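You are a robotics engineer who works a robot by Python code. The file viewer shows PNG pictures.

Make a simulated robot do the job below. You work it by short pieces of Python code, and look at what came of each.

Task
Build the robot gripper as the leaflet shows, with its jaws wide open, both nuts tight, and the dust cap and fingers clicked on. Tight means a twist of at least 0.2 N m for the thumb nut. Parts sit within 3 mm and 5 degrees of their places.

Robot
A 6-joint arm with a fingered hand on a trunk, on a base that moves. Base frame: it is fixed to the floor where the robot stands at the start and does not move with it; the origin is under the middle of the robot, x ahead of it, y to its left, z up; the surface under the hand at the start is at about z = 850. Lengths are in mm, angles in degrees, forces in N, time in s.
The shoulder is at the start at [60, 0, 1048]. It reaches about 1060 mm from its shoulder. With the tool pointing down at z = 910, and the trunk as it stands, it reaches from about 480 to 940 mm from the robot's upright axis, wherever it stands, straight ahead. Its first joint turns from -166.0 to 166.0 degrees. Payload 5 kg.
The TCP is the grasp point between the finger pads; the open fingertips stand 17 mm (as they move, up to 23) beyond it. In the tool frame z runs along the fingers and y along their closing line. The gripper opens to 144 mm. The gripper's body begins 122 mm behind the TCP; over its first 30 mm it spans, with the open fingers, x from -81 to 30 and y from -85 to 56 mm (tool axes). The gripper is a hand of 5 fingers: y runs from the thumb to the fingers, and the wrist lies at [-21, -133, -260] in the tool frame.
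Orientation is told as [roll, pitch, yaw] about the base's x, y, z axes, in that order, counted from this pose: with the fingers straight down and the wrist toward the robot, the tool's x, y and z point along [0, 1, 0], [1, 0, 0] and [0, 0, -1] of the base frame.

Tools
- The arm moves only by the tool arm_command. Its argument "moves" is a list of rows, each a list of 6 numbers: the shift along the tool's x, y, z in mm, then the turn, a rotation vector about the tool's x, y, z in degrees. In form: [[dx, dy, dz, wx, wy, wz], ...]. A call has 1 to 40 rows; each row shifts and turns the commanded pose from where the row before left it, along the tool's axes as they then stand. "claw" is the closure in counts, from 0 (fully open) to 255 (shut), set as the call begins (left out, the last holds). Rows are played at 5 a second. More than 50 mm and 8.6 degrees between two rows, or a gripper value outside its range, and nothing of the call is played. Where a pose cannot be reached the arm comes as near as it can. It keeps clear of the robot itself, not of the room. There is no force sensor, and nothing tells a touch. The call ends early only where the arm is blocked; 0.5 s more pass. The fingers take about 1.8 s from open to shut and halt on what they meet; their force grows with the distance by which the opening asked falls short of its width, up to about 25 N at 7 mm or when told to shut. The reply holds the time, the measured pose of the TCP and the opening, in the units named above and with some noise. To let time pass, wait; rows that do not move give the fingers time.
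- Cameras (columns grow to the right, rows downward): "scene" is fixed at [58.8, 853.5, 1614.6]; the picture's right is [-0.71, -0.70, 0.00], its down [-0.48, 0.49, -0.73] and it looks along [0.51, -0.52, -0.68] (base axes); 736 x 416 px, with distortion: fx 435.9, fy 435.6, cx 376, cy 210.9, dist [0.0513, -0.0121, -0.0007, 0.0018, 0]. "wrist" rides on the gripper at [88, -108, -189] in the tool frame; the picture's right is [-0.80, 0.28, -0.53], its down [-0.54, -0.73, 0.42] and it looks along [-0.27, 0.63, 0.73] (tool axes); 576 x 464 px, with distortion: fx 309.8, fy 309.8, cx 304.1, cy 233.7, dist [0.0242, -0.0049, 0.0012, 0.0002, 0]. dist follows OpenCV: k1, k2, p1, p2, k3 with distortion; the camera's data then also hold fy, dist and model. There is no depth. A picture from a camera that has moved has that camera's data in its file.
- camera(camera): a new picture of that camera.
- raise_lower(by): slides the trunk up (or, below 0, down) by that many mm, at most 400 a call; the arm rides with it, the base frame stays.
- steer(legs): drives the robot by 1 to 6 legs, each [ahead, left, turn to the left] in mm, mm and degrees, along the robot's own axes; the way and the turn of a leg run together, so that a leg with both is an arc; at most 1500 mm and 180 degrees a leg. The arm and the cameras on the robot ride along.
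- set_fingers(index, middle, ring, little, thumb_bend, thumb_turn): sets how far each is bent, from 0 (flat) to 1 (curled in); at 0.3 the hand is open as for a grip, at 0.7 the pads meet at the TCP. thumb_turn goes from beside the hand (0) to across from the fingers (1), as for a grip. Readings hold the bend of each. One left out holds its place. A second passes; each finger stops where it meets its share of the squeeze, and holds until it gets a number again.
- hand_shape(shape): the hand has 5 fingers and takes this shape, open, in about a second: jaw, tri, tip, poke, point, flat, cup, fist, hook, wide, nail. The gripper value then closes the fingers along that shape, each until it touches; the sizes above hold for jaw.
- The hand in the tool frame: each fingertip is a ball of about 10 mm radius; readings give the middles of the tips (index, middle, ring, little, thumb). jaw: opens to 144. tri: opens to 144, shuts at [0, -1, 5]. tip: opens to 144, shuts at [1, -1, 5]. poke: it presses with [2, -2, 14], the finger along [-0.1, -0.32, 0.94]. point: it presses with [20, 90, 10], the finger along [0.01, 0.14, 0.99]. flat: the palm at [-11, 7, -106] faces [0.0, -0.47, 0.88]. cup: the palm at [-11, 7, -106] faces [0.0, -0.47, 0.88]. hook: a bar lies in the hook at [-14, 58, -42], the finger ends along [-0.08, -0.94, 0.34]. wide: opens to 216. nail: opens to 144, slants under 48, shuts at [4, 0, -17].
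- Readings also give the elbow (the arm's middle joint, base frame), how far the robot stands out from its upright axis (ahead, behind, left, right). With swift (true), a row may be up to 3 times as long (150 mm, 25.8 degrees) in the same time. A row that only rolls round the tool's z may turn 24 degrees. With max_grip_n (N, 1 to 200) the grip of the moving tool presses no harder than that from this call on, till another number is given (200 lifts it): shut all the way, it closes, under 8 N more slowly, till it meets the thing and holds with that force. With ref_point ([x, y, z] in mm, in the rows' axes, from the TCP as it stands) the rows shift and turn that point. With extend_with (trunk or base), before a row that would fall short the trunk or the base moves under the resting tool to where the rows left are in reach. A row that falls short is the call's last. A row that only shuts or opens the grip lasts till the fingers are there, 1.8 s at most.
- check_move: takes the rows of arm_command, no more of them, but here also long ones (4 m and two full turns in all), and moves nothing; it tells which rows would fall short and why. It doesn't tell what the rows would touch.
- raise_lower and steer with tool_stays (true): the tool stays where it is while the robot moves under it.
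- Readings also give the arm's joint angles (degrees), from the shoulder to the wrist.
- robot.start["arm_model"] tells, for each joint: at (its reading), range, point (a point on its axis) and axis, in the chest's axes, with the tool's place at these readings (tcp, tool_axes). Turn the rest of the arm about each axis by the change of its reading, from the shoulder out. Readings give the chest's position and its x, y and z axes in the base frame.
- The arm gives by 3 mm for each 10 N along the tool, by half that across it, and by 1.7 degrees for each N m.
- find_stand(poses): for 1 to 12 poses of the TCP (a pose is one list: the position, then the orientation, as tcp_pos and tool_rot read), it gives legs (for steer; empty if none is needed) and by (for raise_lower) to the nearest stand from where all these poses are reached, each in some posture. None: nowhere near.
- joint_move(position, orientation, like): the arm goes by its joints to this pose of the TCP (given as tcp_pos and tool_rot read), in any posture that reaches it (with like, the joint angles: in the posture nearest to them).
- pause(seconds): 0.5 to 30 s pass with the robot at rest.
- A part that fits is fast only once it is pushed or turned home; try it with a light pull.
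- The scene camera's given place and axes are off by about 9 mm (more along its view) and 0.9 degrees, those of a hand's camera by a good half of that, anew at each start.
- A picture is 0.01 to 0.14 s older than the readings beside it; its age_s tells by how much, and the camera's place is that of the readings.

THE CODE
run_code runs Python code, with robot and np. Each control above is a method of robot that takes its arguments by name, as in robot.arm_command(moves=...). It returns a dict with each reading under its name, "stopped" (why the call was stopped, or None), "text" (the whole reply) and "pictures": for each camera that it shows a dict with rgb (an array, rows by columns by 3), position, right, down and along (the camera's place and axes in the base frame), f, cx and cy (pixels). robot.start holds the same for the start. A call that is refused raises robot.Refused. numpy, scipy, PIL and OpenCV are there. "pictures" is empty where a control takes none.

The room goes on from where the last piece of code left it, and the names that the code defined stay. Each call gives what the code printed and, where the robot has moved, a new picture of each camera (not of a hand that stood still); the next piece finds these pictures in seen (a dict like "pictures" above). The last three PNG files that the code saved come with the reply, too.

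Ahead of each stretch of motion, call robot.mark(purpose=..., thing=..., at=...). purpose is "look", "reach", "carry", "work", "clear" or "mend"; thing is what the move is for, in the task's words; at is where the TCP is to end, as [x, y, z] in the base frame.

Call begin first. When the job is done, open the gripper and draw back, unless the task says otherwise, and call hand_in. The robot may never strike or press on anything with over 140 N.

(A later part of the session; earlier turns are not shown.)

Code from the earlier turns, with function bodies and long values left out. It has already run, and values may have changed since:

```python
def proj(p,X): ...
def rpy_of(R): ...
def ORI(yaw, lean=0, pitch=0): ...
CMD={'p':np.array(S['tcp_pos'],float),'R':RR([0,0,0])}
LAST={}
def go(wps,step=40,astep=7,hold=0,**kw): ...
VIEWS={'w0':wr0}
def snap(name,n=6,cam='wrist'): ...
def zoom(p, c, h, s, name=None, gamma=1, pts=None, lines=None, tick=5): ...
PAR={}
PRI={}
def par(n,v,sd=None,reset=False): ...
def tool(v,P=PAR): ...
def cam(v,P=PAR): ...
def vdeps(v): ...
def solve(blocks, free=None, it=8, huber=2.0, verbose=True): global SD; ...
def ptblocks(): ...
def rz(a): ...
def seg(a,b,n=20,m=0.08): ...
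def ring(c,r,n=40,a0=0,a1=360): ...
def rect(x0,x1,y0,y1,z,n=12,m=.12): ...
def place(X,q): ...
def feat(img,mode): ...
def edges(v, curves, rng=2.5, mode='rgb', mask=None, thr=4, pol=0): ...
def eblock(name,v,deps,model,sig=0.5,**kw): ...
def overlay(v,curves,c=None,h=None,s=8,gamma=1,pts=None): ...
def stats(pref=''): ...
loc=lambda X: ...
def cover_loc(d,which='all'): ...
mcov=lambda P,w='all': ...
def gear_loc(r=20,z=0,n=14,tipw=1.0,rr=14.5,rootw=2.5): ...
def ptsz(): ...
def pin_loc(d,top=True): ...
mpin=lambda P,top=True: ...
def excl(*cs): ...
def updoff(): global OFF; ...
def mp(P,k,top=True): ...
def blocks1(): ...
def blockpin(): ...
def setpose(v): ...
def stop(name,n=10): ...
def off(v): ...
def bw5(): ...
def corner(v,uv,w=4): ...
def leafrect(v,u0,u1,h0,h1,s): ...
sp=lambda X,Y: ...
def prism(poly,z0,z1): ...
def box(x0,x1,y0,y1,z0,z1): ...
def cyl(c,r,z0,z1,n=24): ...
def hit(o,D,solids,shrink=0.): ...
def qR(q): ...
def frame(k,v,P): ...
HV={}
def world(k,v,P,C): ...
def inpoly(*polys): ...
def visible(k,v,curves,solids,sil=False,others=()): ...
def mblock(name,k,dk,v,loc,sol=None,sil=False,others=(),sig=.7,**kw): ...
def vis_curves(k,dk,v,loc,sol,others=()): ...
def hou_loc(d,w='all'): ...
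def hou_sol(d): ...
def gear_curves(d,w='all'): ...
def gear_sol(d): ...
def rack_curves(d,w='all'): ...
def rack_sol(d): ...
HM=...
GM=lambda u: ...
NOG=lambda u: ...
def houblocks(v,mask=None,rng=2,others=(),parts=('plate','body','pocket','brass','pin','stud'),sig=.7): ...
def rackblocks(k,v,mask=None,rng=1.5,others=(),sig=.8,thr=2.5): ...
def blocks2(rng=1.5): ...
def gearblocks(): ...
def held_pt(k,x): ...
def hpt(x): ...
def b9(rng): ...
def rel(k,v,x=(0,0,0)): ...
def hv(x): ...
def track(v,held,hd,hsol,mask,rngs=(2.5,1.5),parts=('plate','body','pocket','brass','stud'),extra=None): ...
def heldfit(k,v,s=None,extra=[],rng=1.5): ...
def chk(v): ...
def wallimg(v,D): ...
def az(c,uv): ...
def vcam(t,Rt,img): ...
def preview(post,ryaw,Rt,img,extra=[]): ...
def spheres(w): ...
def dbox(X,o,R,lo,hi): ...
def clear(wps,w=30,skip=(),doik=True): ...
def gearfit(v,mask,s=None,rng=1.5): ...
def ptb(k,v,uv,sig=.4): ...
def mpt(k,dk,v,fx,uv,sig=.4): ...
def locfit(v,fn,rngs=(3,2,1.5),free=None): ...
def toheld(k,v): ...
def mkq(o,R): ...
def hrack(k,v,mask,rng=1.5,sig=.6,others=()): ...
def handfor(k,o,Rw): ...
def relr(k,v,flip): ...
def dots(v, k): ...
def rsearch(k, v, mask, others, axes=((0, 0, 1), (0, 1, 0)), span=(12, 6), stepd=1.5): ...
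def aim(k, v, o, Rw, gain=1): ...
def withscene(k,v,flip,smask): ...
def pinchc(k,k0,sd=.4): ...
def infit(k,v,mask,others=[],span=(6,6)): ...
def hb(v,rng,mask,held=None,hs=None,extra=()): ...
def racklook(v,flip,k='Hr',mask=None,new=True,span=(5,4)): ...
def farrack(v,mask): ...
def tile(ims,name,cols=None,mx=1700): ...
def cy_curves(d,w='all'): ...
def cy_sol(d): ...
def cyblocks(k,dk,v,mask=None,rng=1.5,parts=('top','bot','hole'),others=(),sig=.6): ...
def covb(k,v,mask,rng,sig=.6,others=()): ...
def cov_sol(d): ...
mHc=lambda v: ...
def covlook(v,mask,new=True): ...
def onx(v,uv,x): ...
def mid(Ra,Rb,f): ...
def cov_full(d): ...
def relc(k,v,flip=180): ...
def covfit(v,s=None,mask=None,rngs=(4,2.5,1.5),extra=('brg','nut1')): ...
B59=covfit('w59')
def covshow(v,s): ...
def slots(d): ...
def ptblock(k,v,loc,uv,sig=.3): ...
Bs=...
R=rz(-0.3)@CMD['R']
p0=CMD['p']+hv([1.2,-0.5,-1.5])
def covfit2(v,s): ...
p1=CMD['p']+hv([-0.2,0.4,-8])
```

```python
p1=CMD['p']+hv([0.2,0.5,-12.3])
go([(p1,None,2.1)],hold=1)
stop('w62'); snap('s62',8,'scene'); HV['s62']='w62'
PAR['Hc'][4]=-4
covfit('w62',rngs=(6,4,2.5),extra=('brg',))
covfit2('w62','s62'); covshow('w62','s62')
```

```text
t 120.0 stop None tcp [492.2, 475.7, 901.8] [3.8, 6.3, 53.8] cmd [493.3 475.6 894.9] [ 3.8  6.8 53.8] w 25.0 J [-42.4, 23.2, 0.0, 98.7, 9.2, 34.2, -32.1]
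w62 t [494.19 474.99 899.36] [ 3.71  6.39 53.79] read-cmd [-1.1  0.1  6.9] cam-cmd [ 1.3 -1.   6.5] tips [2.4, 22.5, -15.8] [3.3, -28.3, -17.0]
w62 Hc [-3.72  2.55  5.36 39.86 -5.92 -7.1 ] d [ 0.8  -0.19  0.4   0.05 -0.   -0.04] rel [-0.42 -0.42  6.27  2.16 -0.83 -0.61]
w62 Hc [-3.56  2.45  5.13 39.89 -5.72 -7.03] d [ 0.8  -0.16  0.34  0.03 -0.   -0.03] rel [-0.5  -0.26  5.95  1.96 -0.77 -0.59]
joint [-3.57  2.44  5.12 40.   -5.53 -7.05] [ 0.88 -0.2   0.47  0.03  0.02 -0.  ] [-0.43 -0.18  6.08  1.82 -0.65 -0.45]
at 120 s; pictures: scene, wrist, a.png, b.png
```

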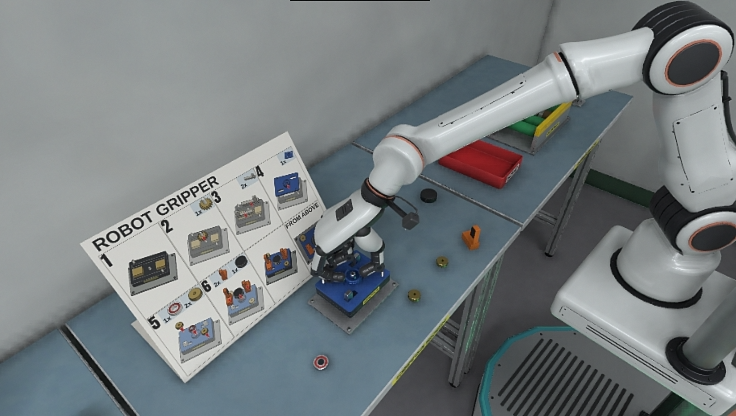

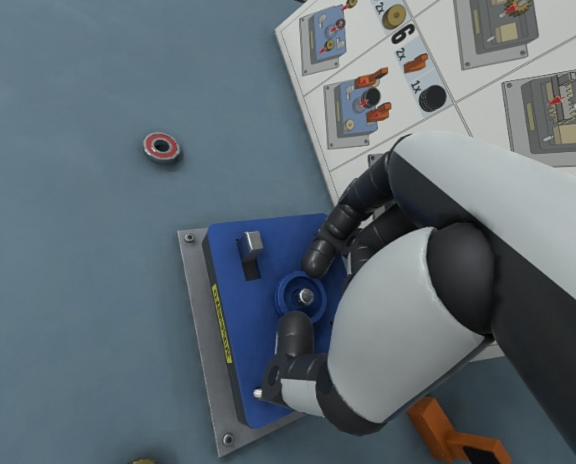

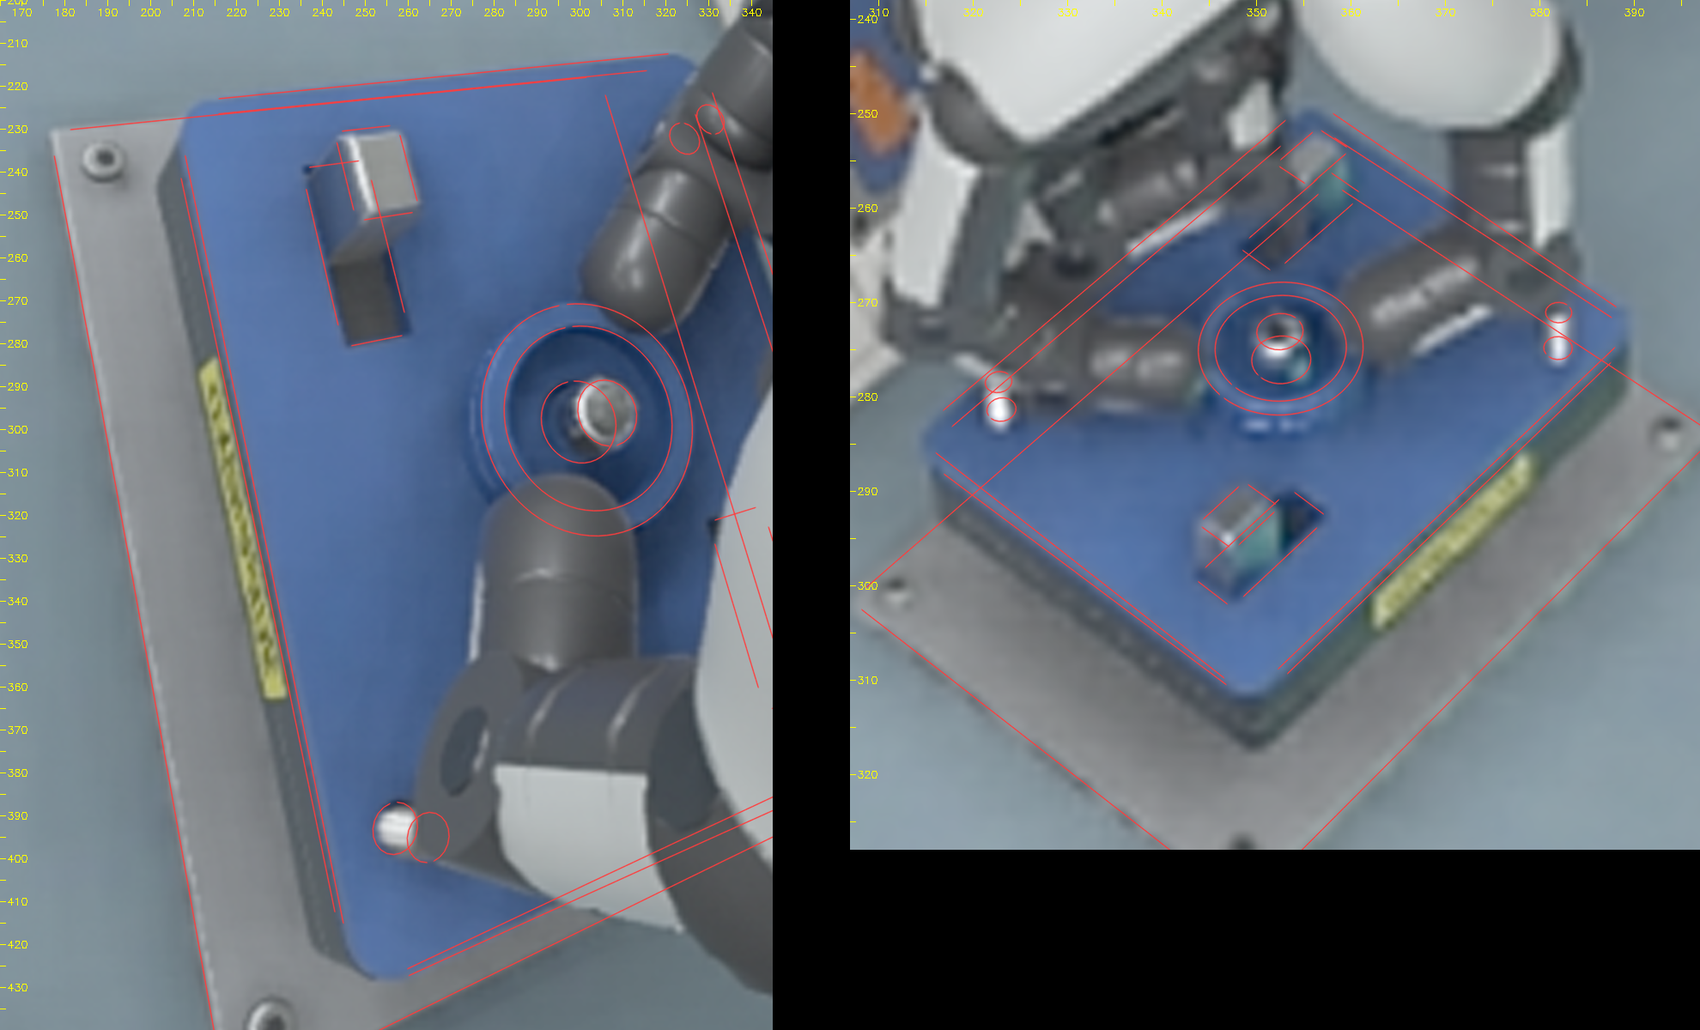

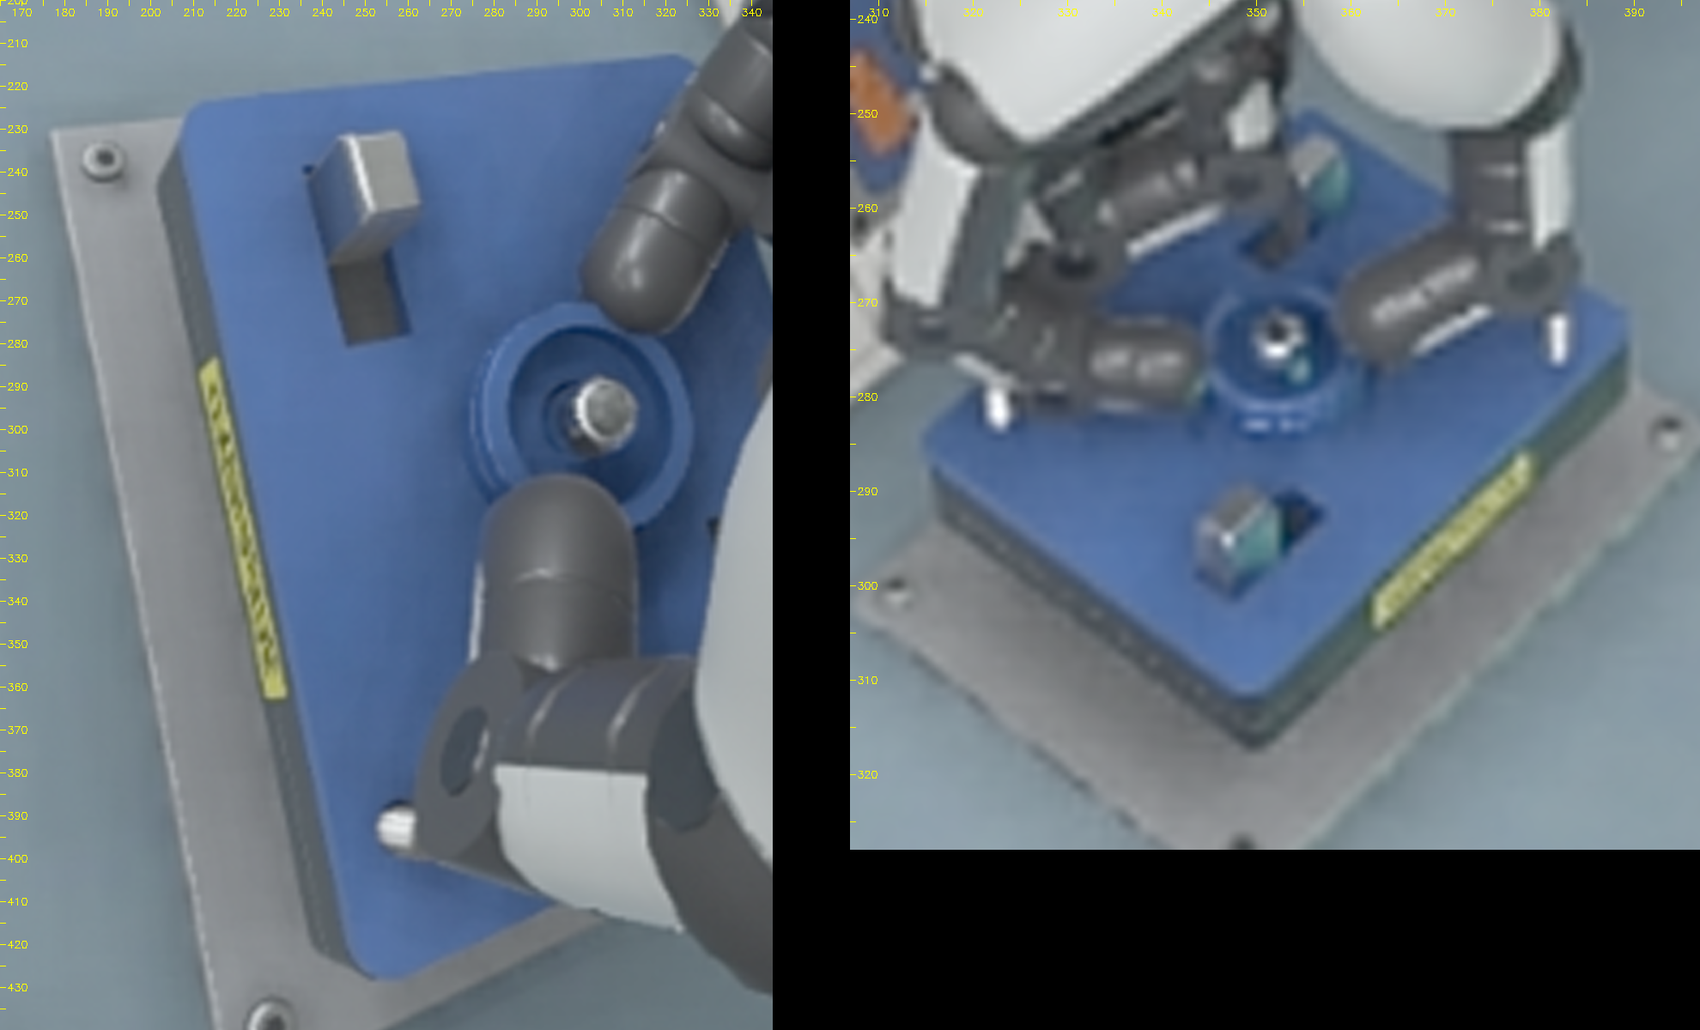

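```python
NP=np.array([2.7,-2.3,-6.0])   # nail pinch centre at surface level, tool frame
Rb=ORI(54,0,3)
pb=np.r_[PAR['brg'][:2],851.4]-Rb@NP; print(pb)
p0=CMD['p'].copy()
wA=[(p0+[0,0,3.6],None,1.2),(p0+[0,0,16],None,7),(p0+[-3,6,36],None,20)]
robot.mark(purpose='clear',thing='cover',at=(p0+[-3,6,36]).tolist())
go(wA,claw=171)
wB=[([455,555,925],mid(CMD['R'],Rb,.6),40),(pb+[0,0,45]+[2,-6,0],Rb,40),(pb+[-1,1,20],Rb,15)]
robot.mark(purpose='reach',thing='bearing',at=pb.tolist())
go(wB)
stop('w63'); snap('s63',8,'scene'); HV['s63']='w63'
```

```text
[424.85557231 624.99720382 845.28785009]
t 121.9 stop None tcp [489.1, 481.1, 935.6] [3.7, 6.9, 53.8] cmd [490.3 481.6 930.9] [ 3.8  6.8 53.8] w 45.7 J [-43.2, 21.5, 0.0, 95.9, 4.7, 39.6, -29.6]
t 123.8 stop None tcp [423.9, 626.5, 867.5] [0.2, 3.0, 53.9] cmd [423.9 626.  865.3] [-0.  3. 54.] w 45.7 J [-58.9, 34.4, 0.0, 87.2, -13.6, 28.6, 2.8]
w63 t [425.47 625.99 866.85] [ 0.07  3.14 53.91] read-cmd [0.  0.5 2.2] cam-cmd [2.4 0.4 2.5] tips [1.6, 34.3, -15.9] [2.1, -35.0, -18.4]
at 124 s; pictures: scene, wrist
```

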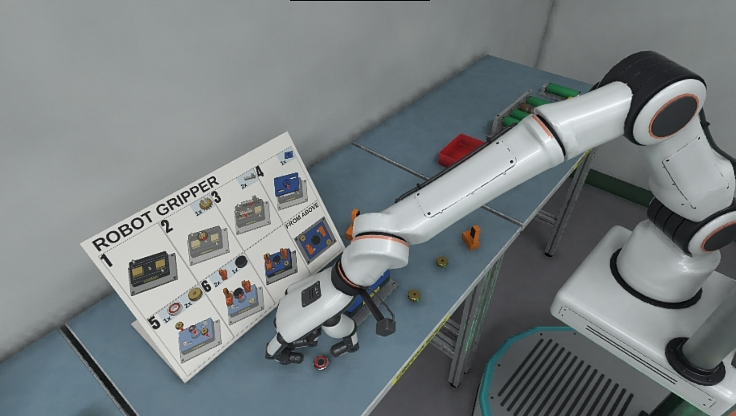

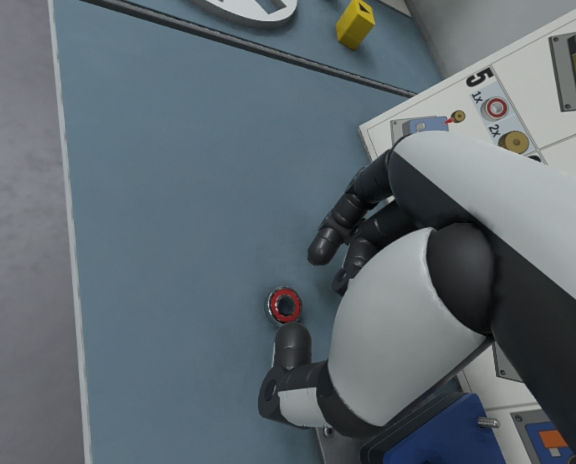

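```python
print(LAST['r']['fingertips'])
def cylook(k,dk,v,mask=None,parts=('top','hole'),rngs=(4,2.5,1.5),free=None):
    for rng in rngs:
        B=cyblocks(k,dk,v,mask,rng,parts); solve(B,free=free or ['d_'+v],it=4,verbose=False)
    t,Rt=tool(v); print(v,'d',PAR['d_'+v].round(2),'tool',t.round(2),k,'in tool',(Rt.T@(PAR[k][:3]-t)).round(2)); return B
mk=lambda u:u[1]<321
B63=cylook('brg','brgd','w63',mk,('top','hole','red'))
PAR['cv']=np.r_[PAR['hou'][:2],PAR['hou'][2]+4,PAR['hou'][3]+180]
a=overlay('w63',world('brg','w63',PAR,cy_curves(PAR['brgd'])),c=(295,295),h=(50,50),s=8,gamma=.6)
b=overlay('w63',world('cv','w63',PAR,cover_loc(PAR['covd'],'plate'))+world('hou','w63',PAR,hou_loc(PAR['houd'],'stud')+hou_loc(PAR['houd'],'body')),c=(430,420),h=(80,44),s=6,gamma=.6)
tile([a,b],'a.png',2)
```

```text
[[1.6, 34.3, -15.9], [-11.9, -5.1, -66.4], [-34.3, -10.4, -79.1], [-51.9, -12.1, -88.5], [2.1, -35.0, -18.4]]
w63 d [ 0.59  0.61  0.88 -0.   -0.   -0.  ] tool [426.06 626.6  867.73] brg in tool [ 2.71 -3.5   9.05]
at 124 s; pictures: a.png
```

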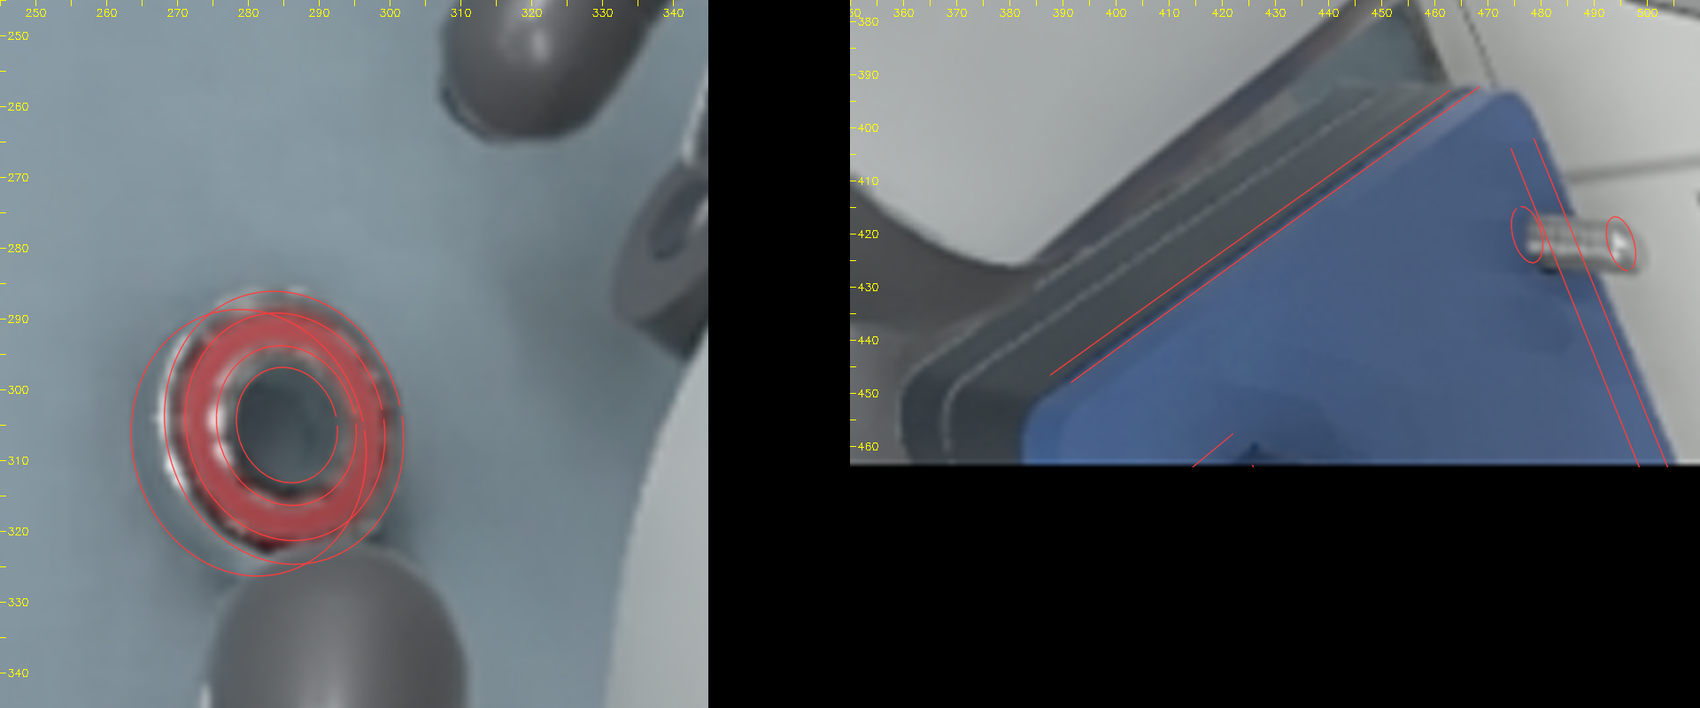

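```python
p1=CMD['p']+CMD['R']@[0.2,-1.8,0]; p1[2]=CMD['p'][2]-22.8
go([(p1+[0,0,6],None,9),(p1,None,3)])
print('z off',np.array(LAST['r']['tcp_pos'])-CMD['p'])
go([],hold=6,claw=255,max_grip_n=6)
stop('w64')
B=cylook('brg','brgd','w64',lambda u:278<u[1]<308,('top','hole','red'),free=['d_w64'])
a=overlay('w64',world('brg','w64',PAR,cy_curves(PAR['brgd'])),c=(300,295),h=(50,50),s=8,gamma=.6)
snap('s64',8,'scene'); HV['s64']='w64'
tile([a,zoom(VIEWS['s64'],(320,358),(40,30),11,gamma=.6)],'a.png',2)
```

```text
t 124.8 stop None tcp [422.2, 626.8, 846.4] [0.2, 3.0, 53.8] cmd [422.6 624.7 842.5] [-0.  3. 54.] w 45.7 J [-59.0, 35.7, 0.0, 88.4, -13.7, 25.6, 4.7]
z off [-0.43720543  2.139474    3.91214991]
t 127.5 stop None tcp [422.0, 626.7, 846.9] [0.2, 3.0, 53.8] cmd [422.6 624.7 842.5] [-0.  3. 54.] w 19.5 J [-59.0, 35.7, 0.0, 88.4, -13.7, 25.7, 4.6]
w64 t [423.81 625.35 845.22] [ 0.12  3.08 53.77] read-cmd [-0.6  2.   4.4] cam-cmd [1.8 0.9 3.8] tips [3.8, 18.4, -15.6] [3.7, -24.4, -17.5]
w64 d [ 0.45  0.42  0.59 -0.01  0.01 -0.  ] tool [424.26 625.77 845.81] brg in tool [  1.78  -2.97 -12.92]
at 128 s; pictures: scene, wrist, a.png
```

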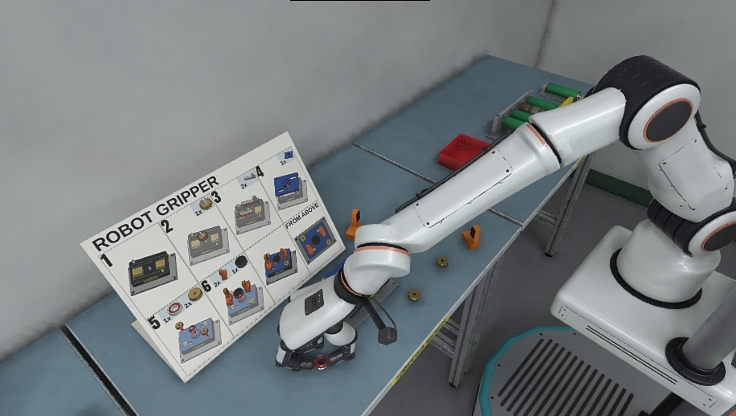

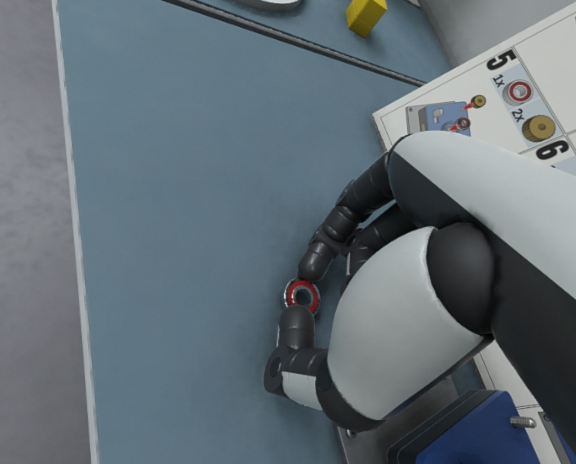

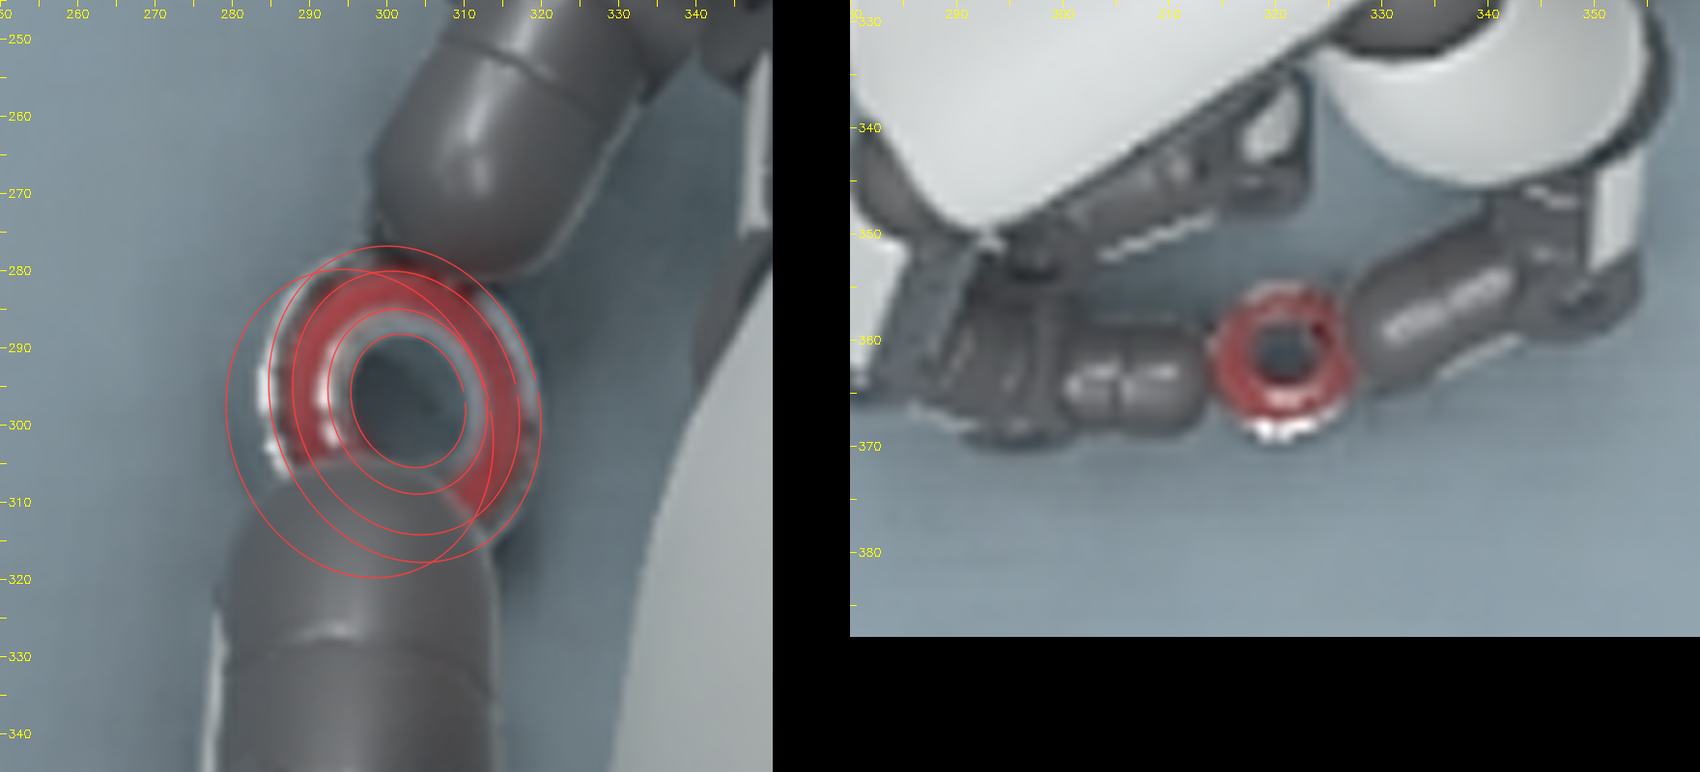

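```python
robot.mark(purpose='carry',thing='bearing',at=[494,474,905])
o,Rr=toheld('brg','w64'); par('Hb',mkq(o,Rr),[2,2,2,.01,5,5],reset=True); print(PAR['Hb'])
go([(CMD['p']+[0,0,8],None,4),(CMD['p']+[0,0,24],None,8)])
stop('w65'); snap('s65',8,'scene'); HV['s65']='w65'
mb=lambda u:281<u[1]<303.5 or (u[0]>312 and 283<u[1]<312)
for rng in (3,2,1.5):
    B=cyblocks('Hb','brgd','w65',mb,rng,('top','hole','red')); solve(B,free=['Hb'],it=4,verbose=False)
print(PAR['Hb'].round(2),SD)
a=overlay('w65',world('Hb','w65',PAR,cy_curves(PAR['brgd'])),c=(300,295),h=(50,50),s=8,gamma=.6)
b=overlay('s65',world('Hb','s65',PAR,cy_curves(PAR['brgd'])),h=(35,30),s=11,gamma=.6)
tile([a,b],'a.png',2)
```

```text
[ -2.97151519   1.78494355  12.92455156 -53.76599148  -0.12323419  -3.0955416 ]
t 128.7 stop None tcp [422.2, 625.5, 868.6] [0.1, 3.0, 53.8] cmd [422.6 624.7 866.5] [-0.  3. 54.] w 19.3 J [-58.9, 33.9, 0.0, 87.9, -13.7, 28.2, 3.2]
w65 t [423.41 624.25 867.66] [ 0.07  3.06 53.87] read-cmd [-0.4  0.8  2.1] cam-cmd [ 0.4 -1.2  1.4] tips [3.8, 18.4, -15.6] [3.7, -24.4, -17.5]
[ -3.18   1.95  12.42 -53.77  -1.58  -6.54] {'Hb': array([0.79124123, 0.57755477, 1.31144474, 0.01      , 1.31082076, 1.11947765])}
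at 129 s; pictures: scene, wrist, a.png
```

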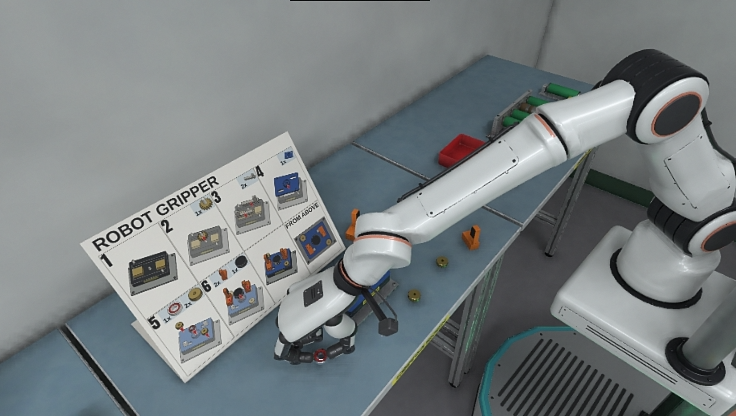

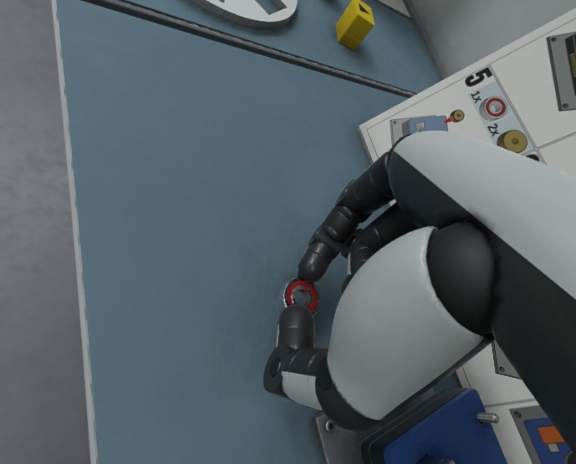

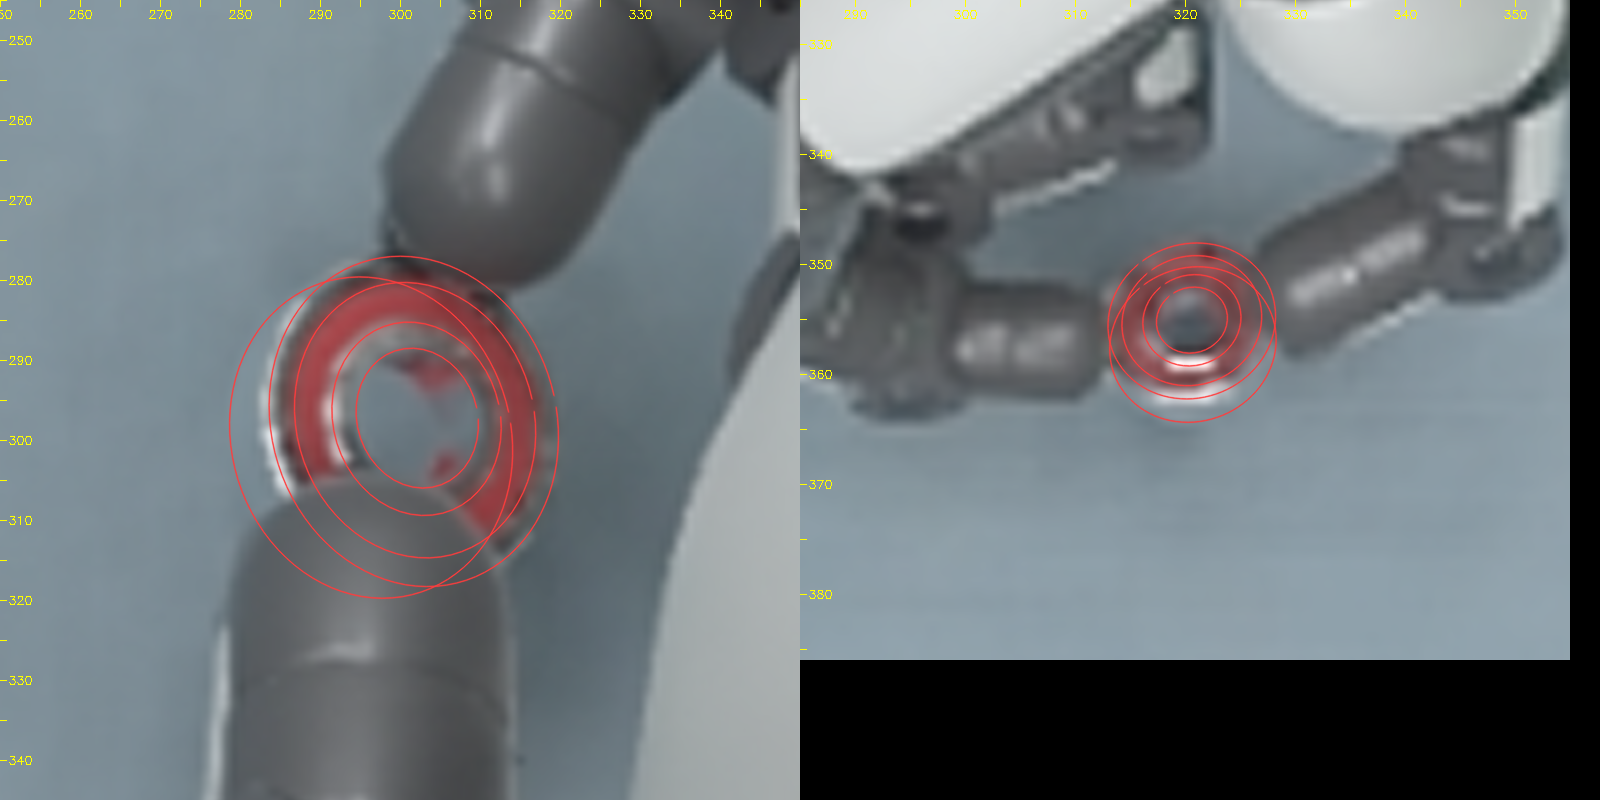

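```python
PAR['Hb'][:]=[-3.1,1.9,12.7,-53.77,-0.7,-4.5]
p,R=aim('Hb','w65',hpt([0,0,21.6+8+4.5]),rz(0)); print(p.round(1),rpy_of(R).round(2))
wps=[([430,606,915],None,25),([452,560,938],R,35),(p+[-3,6,12],R,35),(p,R,8)]
go(wps,hold=1)
stop('w66'); snap('s66',8,'scene'); HV['s66']='w66'
def basefit(v,mask,rngs=(3,2,1.5),held=None,free=None,extra=lambda rng:[]):
    for rng in rngs:
        oth=[('cv',cov_full(PAR['covd']))]+([held] if held else [])
        B=houblocks(v,mask,rng,oth,('plate',))
        oth=[('hou',[box(-49.2,-35.2,-32.2,-22.2,0,23.4),box(33.6,47.6,22,32,0,23.4)])]+([held] if held else [])
        B+=[mblock('cp','cv','covd',v,lambda d:rect(-d[0],d[0],-d[1],d[1],0,60,.07)+slots(d),cov_sol,mode='rgb',rng=rng,mask=mask,sig=.7,thr=4,others=oth)]
        B+=extra(rng)
        solve(B,free=free or ['d_'+v],it=4,verbose=False)
    print(v,'d',PAR['d_'+v].round(2),'tool',tool(v)[0].round(2)); return B
B66=basefit('w66',HM['w51'])
def asm(v):
    return world('cv',v,PAR,cover_loc(PAR['covd']))+world('hou',v,PAR,hou_loc(PAR['houd'],'plate')+hou_loc(PAR['houd'],'stud')+rect(-49.2,-35.2,-32.2,-22.2,23.4,8)+rect(33.6,47.6,21.95,31.95,23.4,8)+[ring((0,0,21.6),5,24)])
a=overlay('w66',asm('w66')+world('Hb','w66',PAR,cy_curves(PAR['brgd'],'top')),c=(255,325),h=(90,125),s=5,gamma=.6)
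b=overlay('s66',asm('s66')+world('Hb','s66',PAR,cy_curves(PAR['brgd'],'top')),c=(352,283),h=(45,45),s=11,gamma=.6)
tile([a,b],'a.png',2)
tile([zoom(VIEWS['w66'],(290,300),(45,45),10,gamma=.6),zoom(VIEWS['s66'],(352,275),(25,25),18,gamma=.6)],'b.png',2)
```

```text
[493.7 474.3 919.4] [ 0.63  4.43 53.92]
t 131.1 stop None tcp [491.4, 473.7, 923.0] [0.7, 4.8, 53.8] cmd [493.7 474.3 919.4] [ 0.6  4.4 53.9] w 19.3 J [-43.8, 20.0, 0.0, 100.3, 4.1, 32.9, -27.6]
w66 t [493.81 473.43 921.41] [ 0.57  4.69 53.77] read-cmd [-2.3 -0.6  3.6] cam-cmd [ 0.2 -1.1  2.5] tips [3.8, 18.4, -15.6] [3.7, -24.4, -17.5]
w66 d [ 0.29  0.98 -0.25 -0.04  0.18  0.04] tool [494.1  474.42 921.16]
at 131 s; pictures: scene, wrist, a.png, b.png
```

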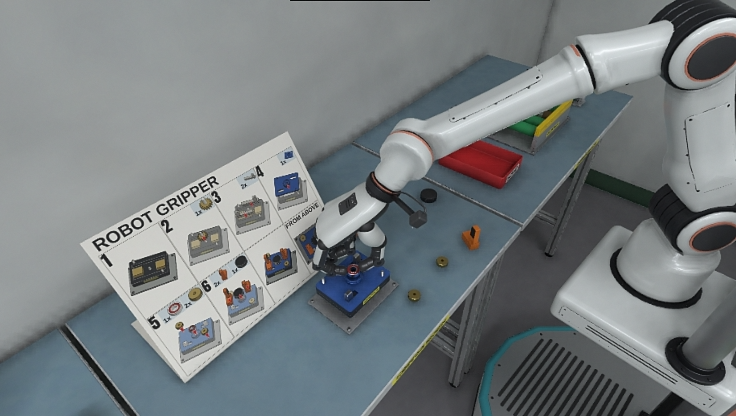

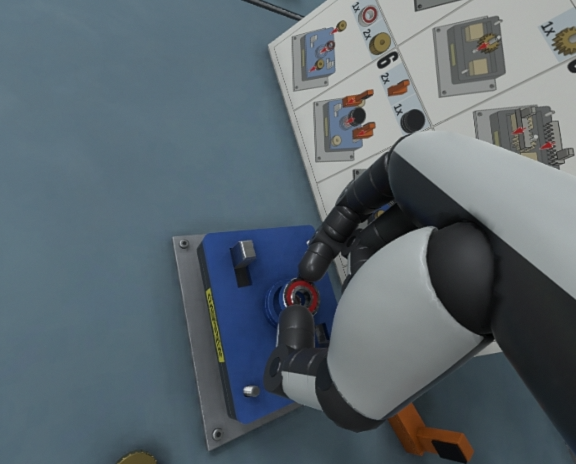

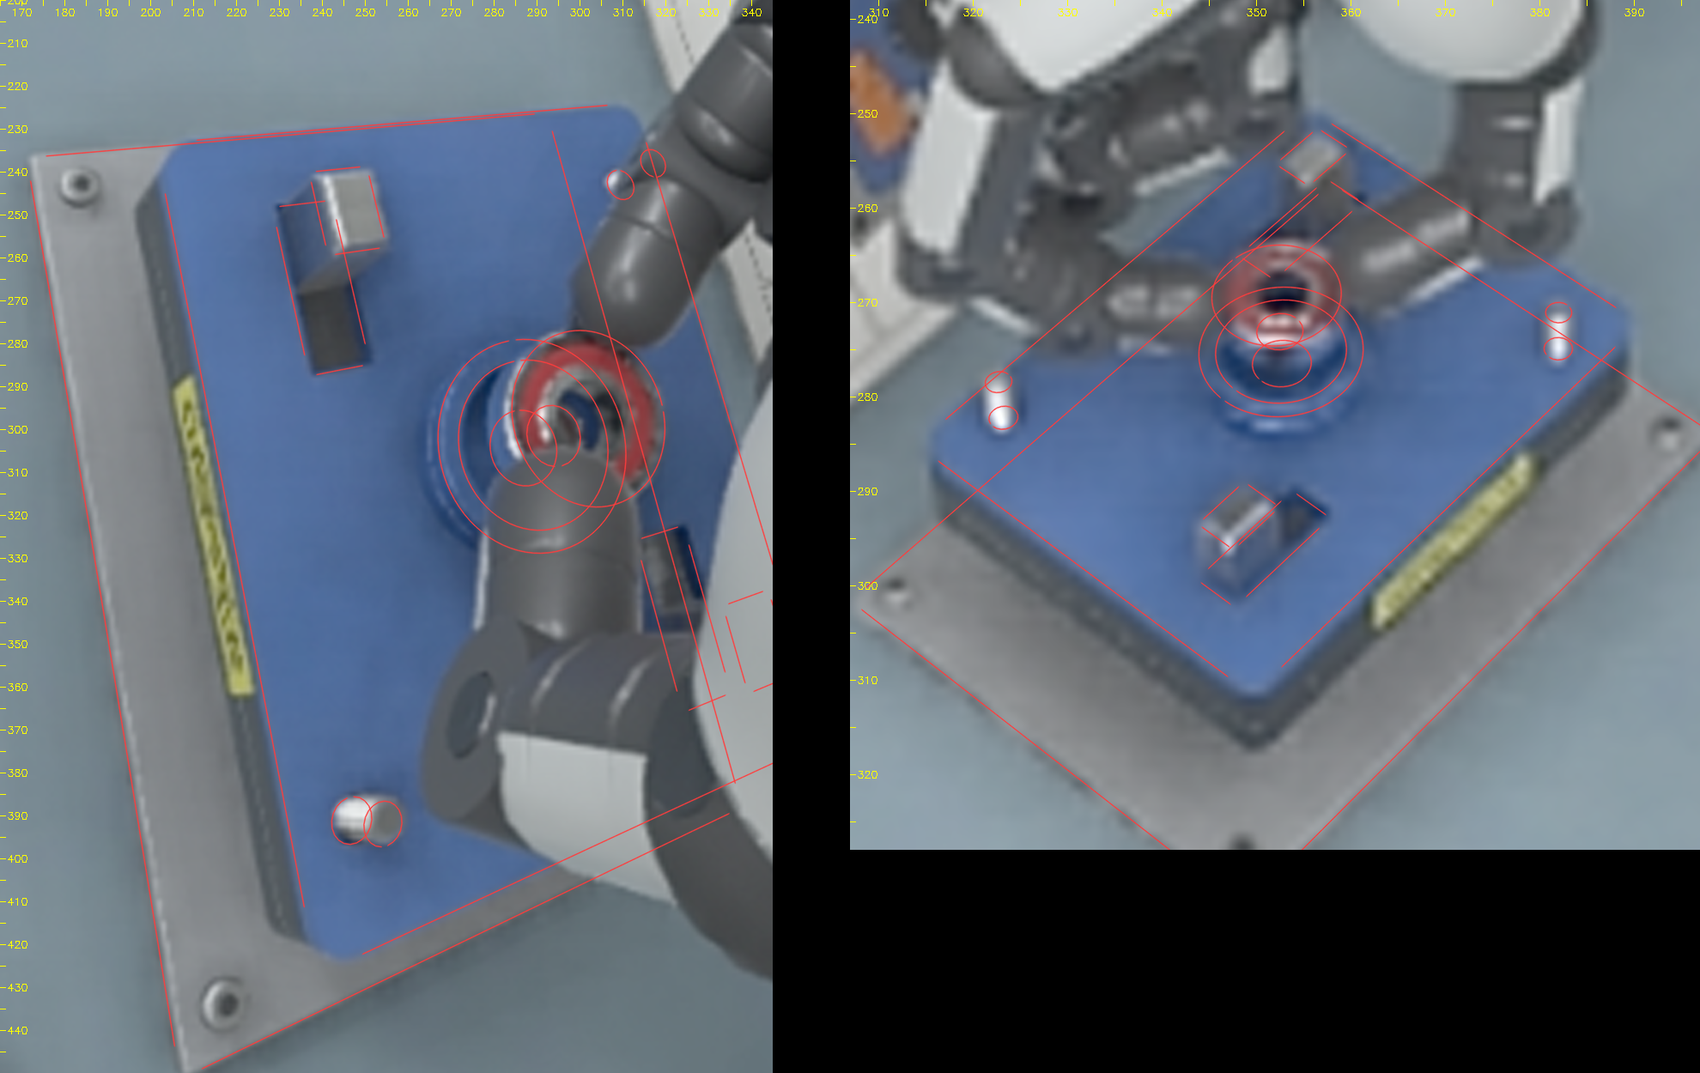

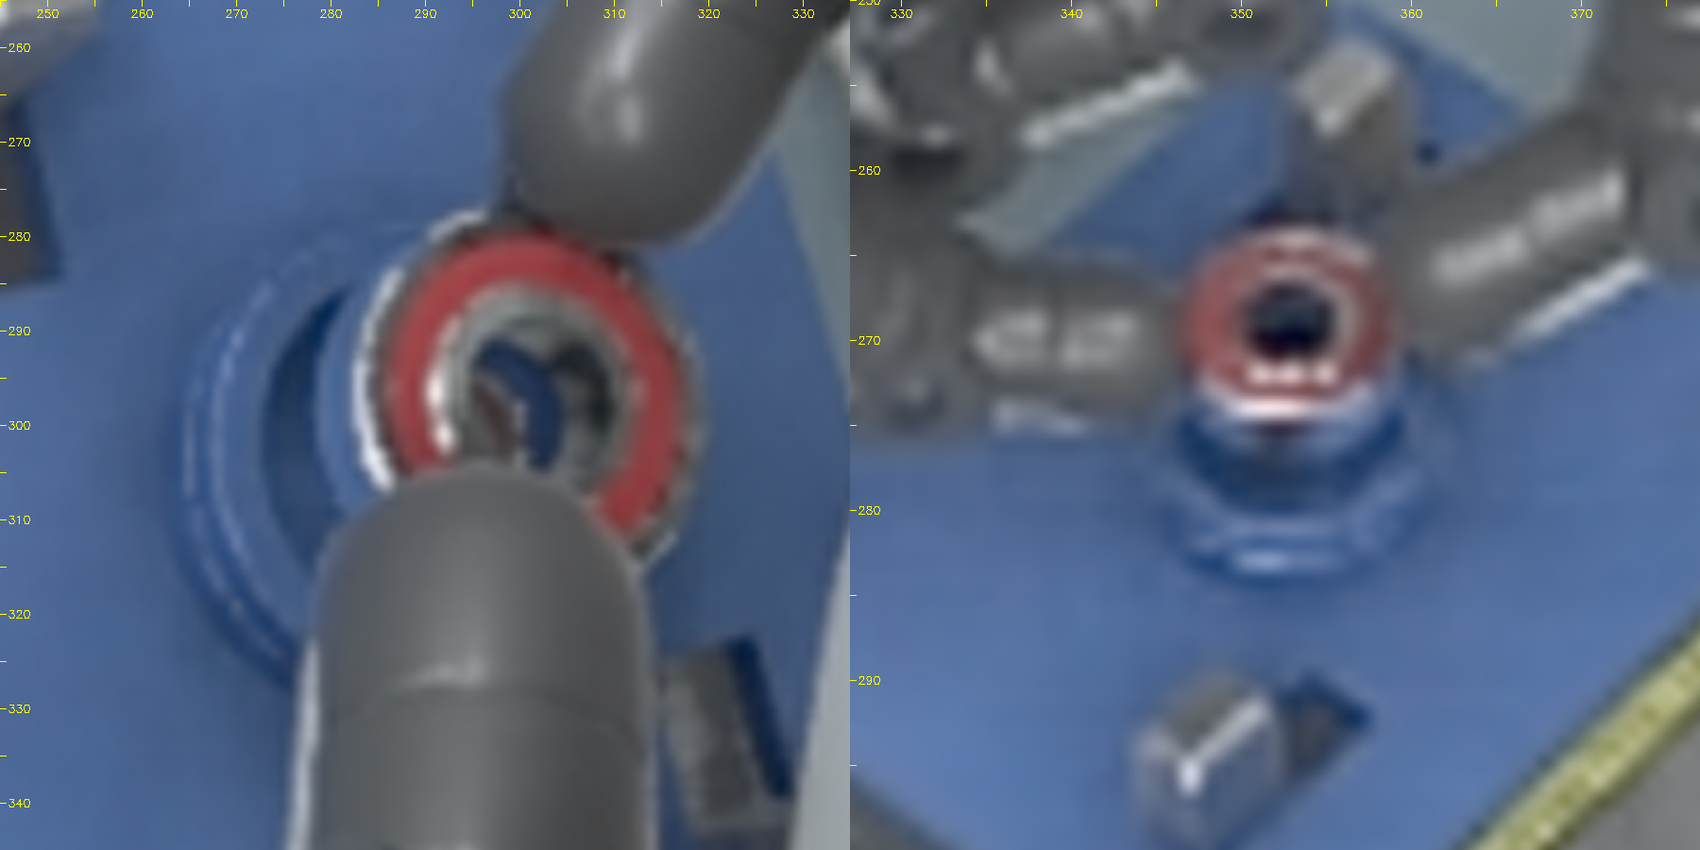

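```python
def relo(k,v,c=(0,0,0)):
    o,Rw=frame(k,v,PAR); Rh_=rz(PAR['hou'][3]); n=Rh_.T@Rw[:,2]
    return (Rh_.T@(o-PAR['hou'][:3])-c).round(2),'lean',np.degrees(n[:2]).round(1)
print(relo('Hb','w66'))
def redc(v,c,h,thr=10):
    im=VIEWS[v]['rgb'].astype(float); x0,y0=int(c[0]-h),int(c[1]-h); f=(im[...,0]-im[...,1])[y0:y0+2*h+1,x0:x0+2*h+1]; w=np.maximum(f-thr,0); yy,xx=np.mgrid[:2*h+1,:2*h+1]
    return np.array([(w*xx).sum(),(w*yy).sum()])/w.sum()+[x0,y0]
print(redc('s66',(353,269),9), proj(cam('s66'),frame('Hb','s66',PAR)[0]))
PRI['Hb']=(PAR['Hb'].copy(),np.array([2,2,1,.01,3,3.]))
Bs=[ptblock('Hb','s66',[(0,0,0)],[(352.85,268.9)],.2)]
for rng in (2,1.5):
    B=cyblocks('Hb','brgd','w66',mb,rng,('top','hole','red')); solve(B+Bs+B66,free=['Hb','d_w66'],it=4,verbose=False)
print(PAR['Hb'].round(2),PAR['d_w66'].round(2),relo('Hb','w66'),Bs[0][2](PAR)*.2)
print('shaft top in scene',proj(cam('s66'),hpt([0,0,21.6])), 'at 34',proj(cam('s66'),hpt([0,0,34])))
```

```text
(array([-0.62, -0.3 , 34.72]), 'lean', array([-0.3,  0.2]))
[351.65201465 269.34859585] [352.12126755 269.18884171]
[ -4.09   2.66  13.87 -53.77  -0.76  -5.8 ] [ 0.27  0.96 -0.21 -0.03  0.17  0.04] (array([-0.41, -1.47, 36.02]), 'lean', array([ 0.7, -0.7])) [-0.25167198  0.10212146]
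shaft top in scene [352.47418908 273.07007302] at 34 [352.23498362 269.15980559]
at 131 s; pictures: none, as the robot has not moved
```

```python
PAR['Hb'][:]=[-3.5,2.2,13.2,-53.77,-0.7,-5.0]
p0=CMD['p']+hv([0.5,0.7,-3]); go([(p0,None,3),(p0+[0,0,-6],None,2)],hold=1)
stop('w67'); snap('s67',8,'scene'); HV['s67']='w67'
PRI['Hb']=(PAR['Hb'].copy(),np.array([1,1,.5,.01,3,3.]))
B67=basefit('w67',HM['w51'],held=('Hb',cy_sol(PAR['brgd'])),free=['Hb','d_w67'],extra=lambda rng:cyblocks('Hb','brgd','w67',mb,rng,('top','hole','red')))
print(PAR['Hb'].round(2),relo('Hb','w67'))
def look2(v,s,k=None,C=None,c1=(290,300),c2=(352,275)):
    ims=[zoom(VIEWS[v],c1,(45,45),9,gamma=.6),zoom(VIEWS[s],c2,(25,25),16,gamma=.6)]
    if k: ims+=[overlay(v,asm(v)+world(k,v,PAR,C),c=c1,h=(45,45),s=9,gamma=.6),overlay(s,asm(s)+world(k,s,PAR,C),c=c2,h=(25,25),s=16,gamma=.6)]
    tile(ims,'a.png',2)
look2('w67','s67','Hb',cy_curves(PAR['brgd'],'top')+cy_curves(PAR['brgd'],'hole'))
```

```text
t 132.5 stop None tcp [494.7, 474.3, 913.5] [0.6, 4.8, 53.8] cmd [494.4 473.8 910.4] [ 0.6  4.4 53.9] w 18.1 J [-43.7, 20.9, 0.0, 100.4, 4.9, 31.6, -27.8]
w67 t [495.9  473.71 912.2 ] [ 0.51  4.64 53.79] read-cmd [0.3 0.5 3.1] cam-cmd [1.7 0.1 2.3] tips [3.3, 19.6, -15.5] [3.7, -24.4, -17.5]
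w67 d [-0.23  0.95 -1.16 -0.04  0.14  0.02] tool [495.68 474.65 911.04]
[ -3.82   2.42  13.25 -53.77  -0.76  -4.98] (array([-0.57,  0.45, 25.21]), 'lean', array([ 0.1, -0.3]))
at 133 s; pictures: scene, wrist, a.png
```

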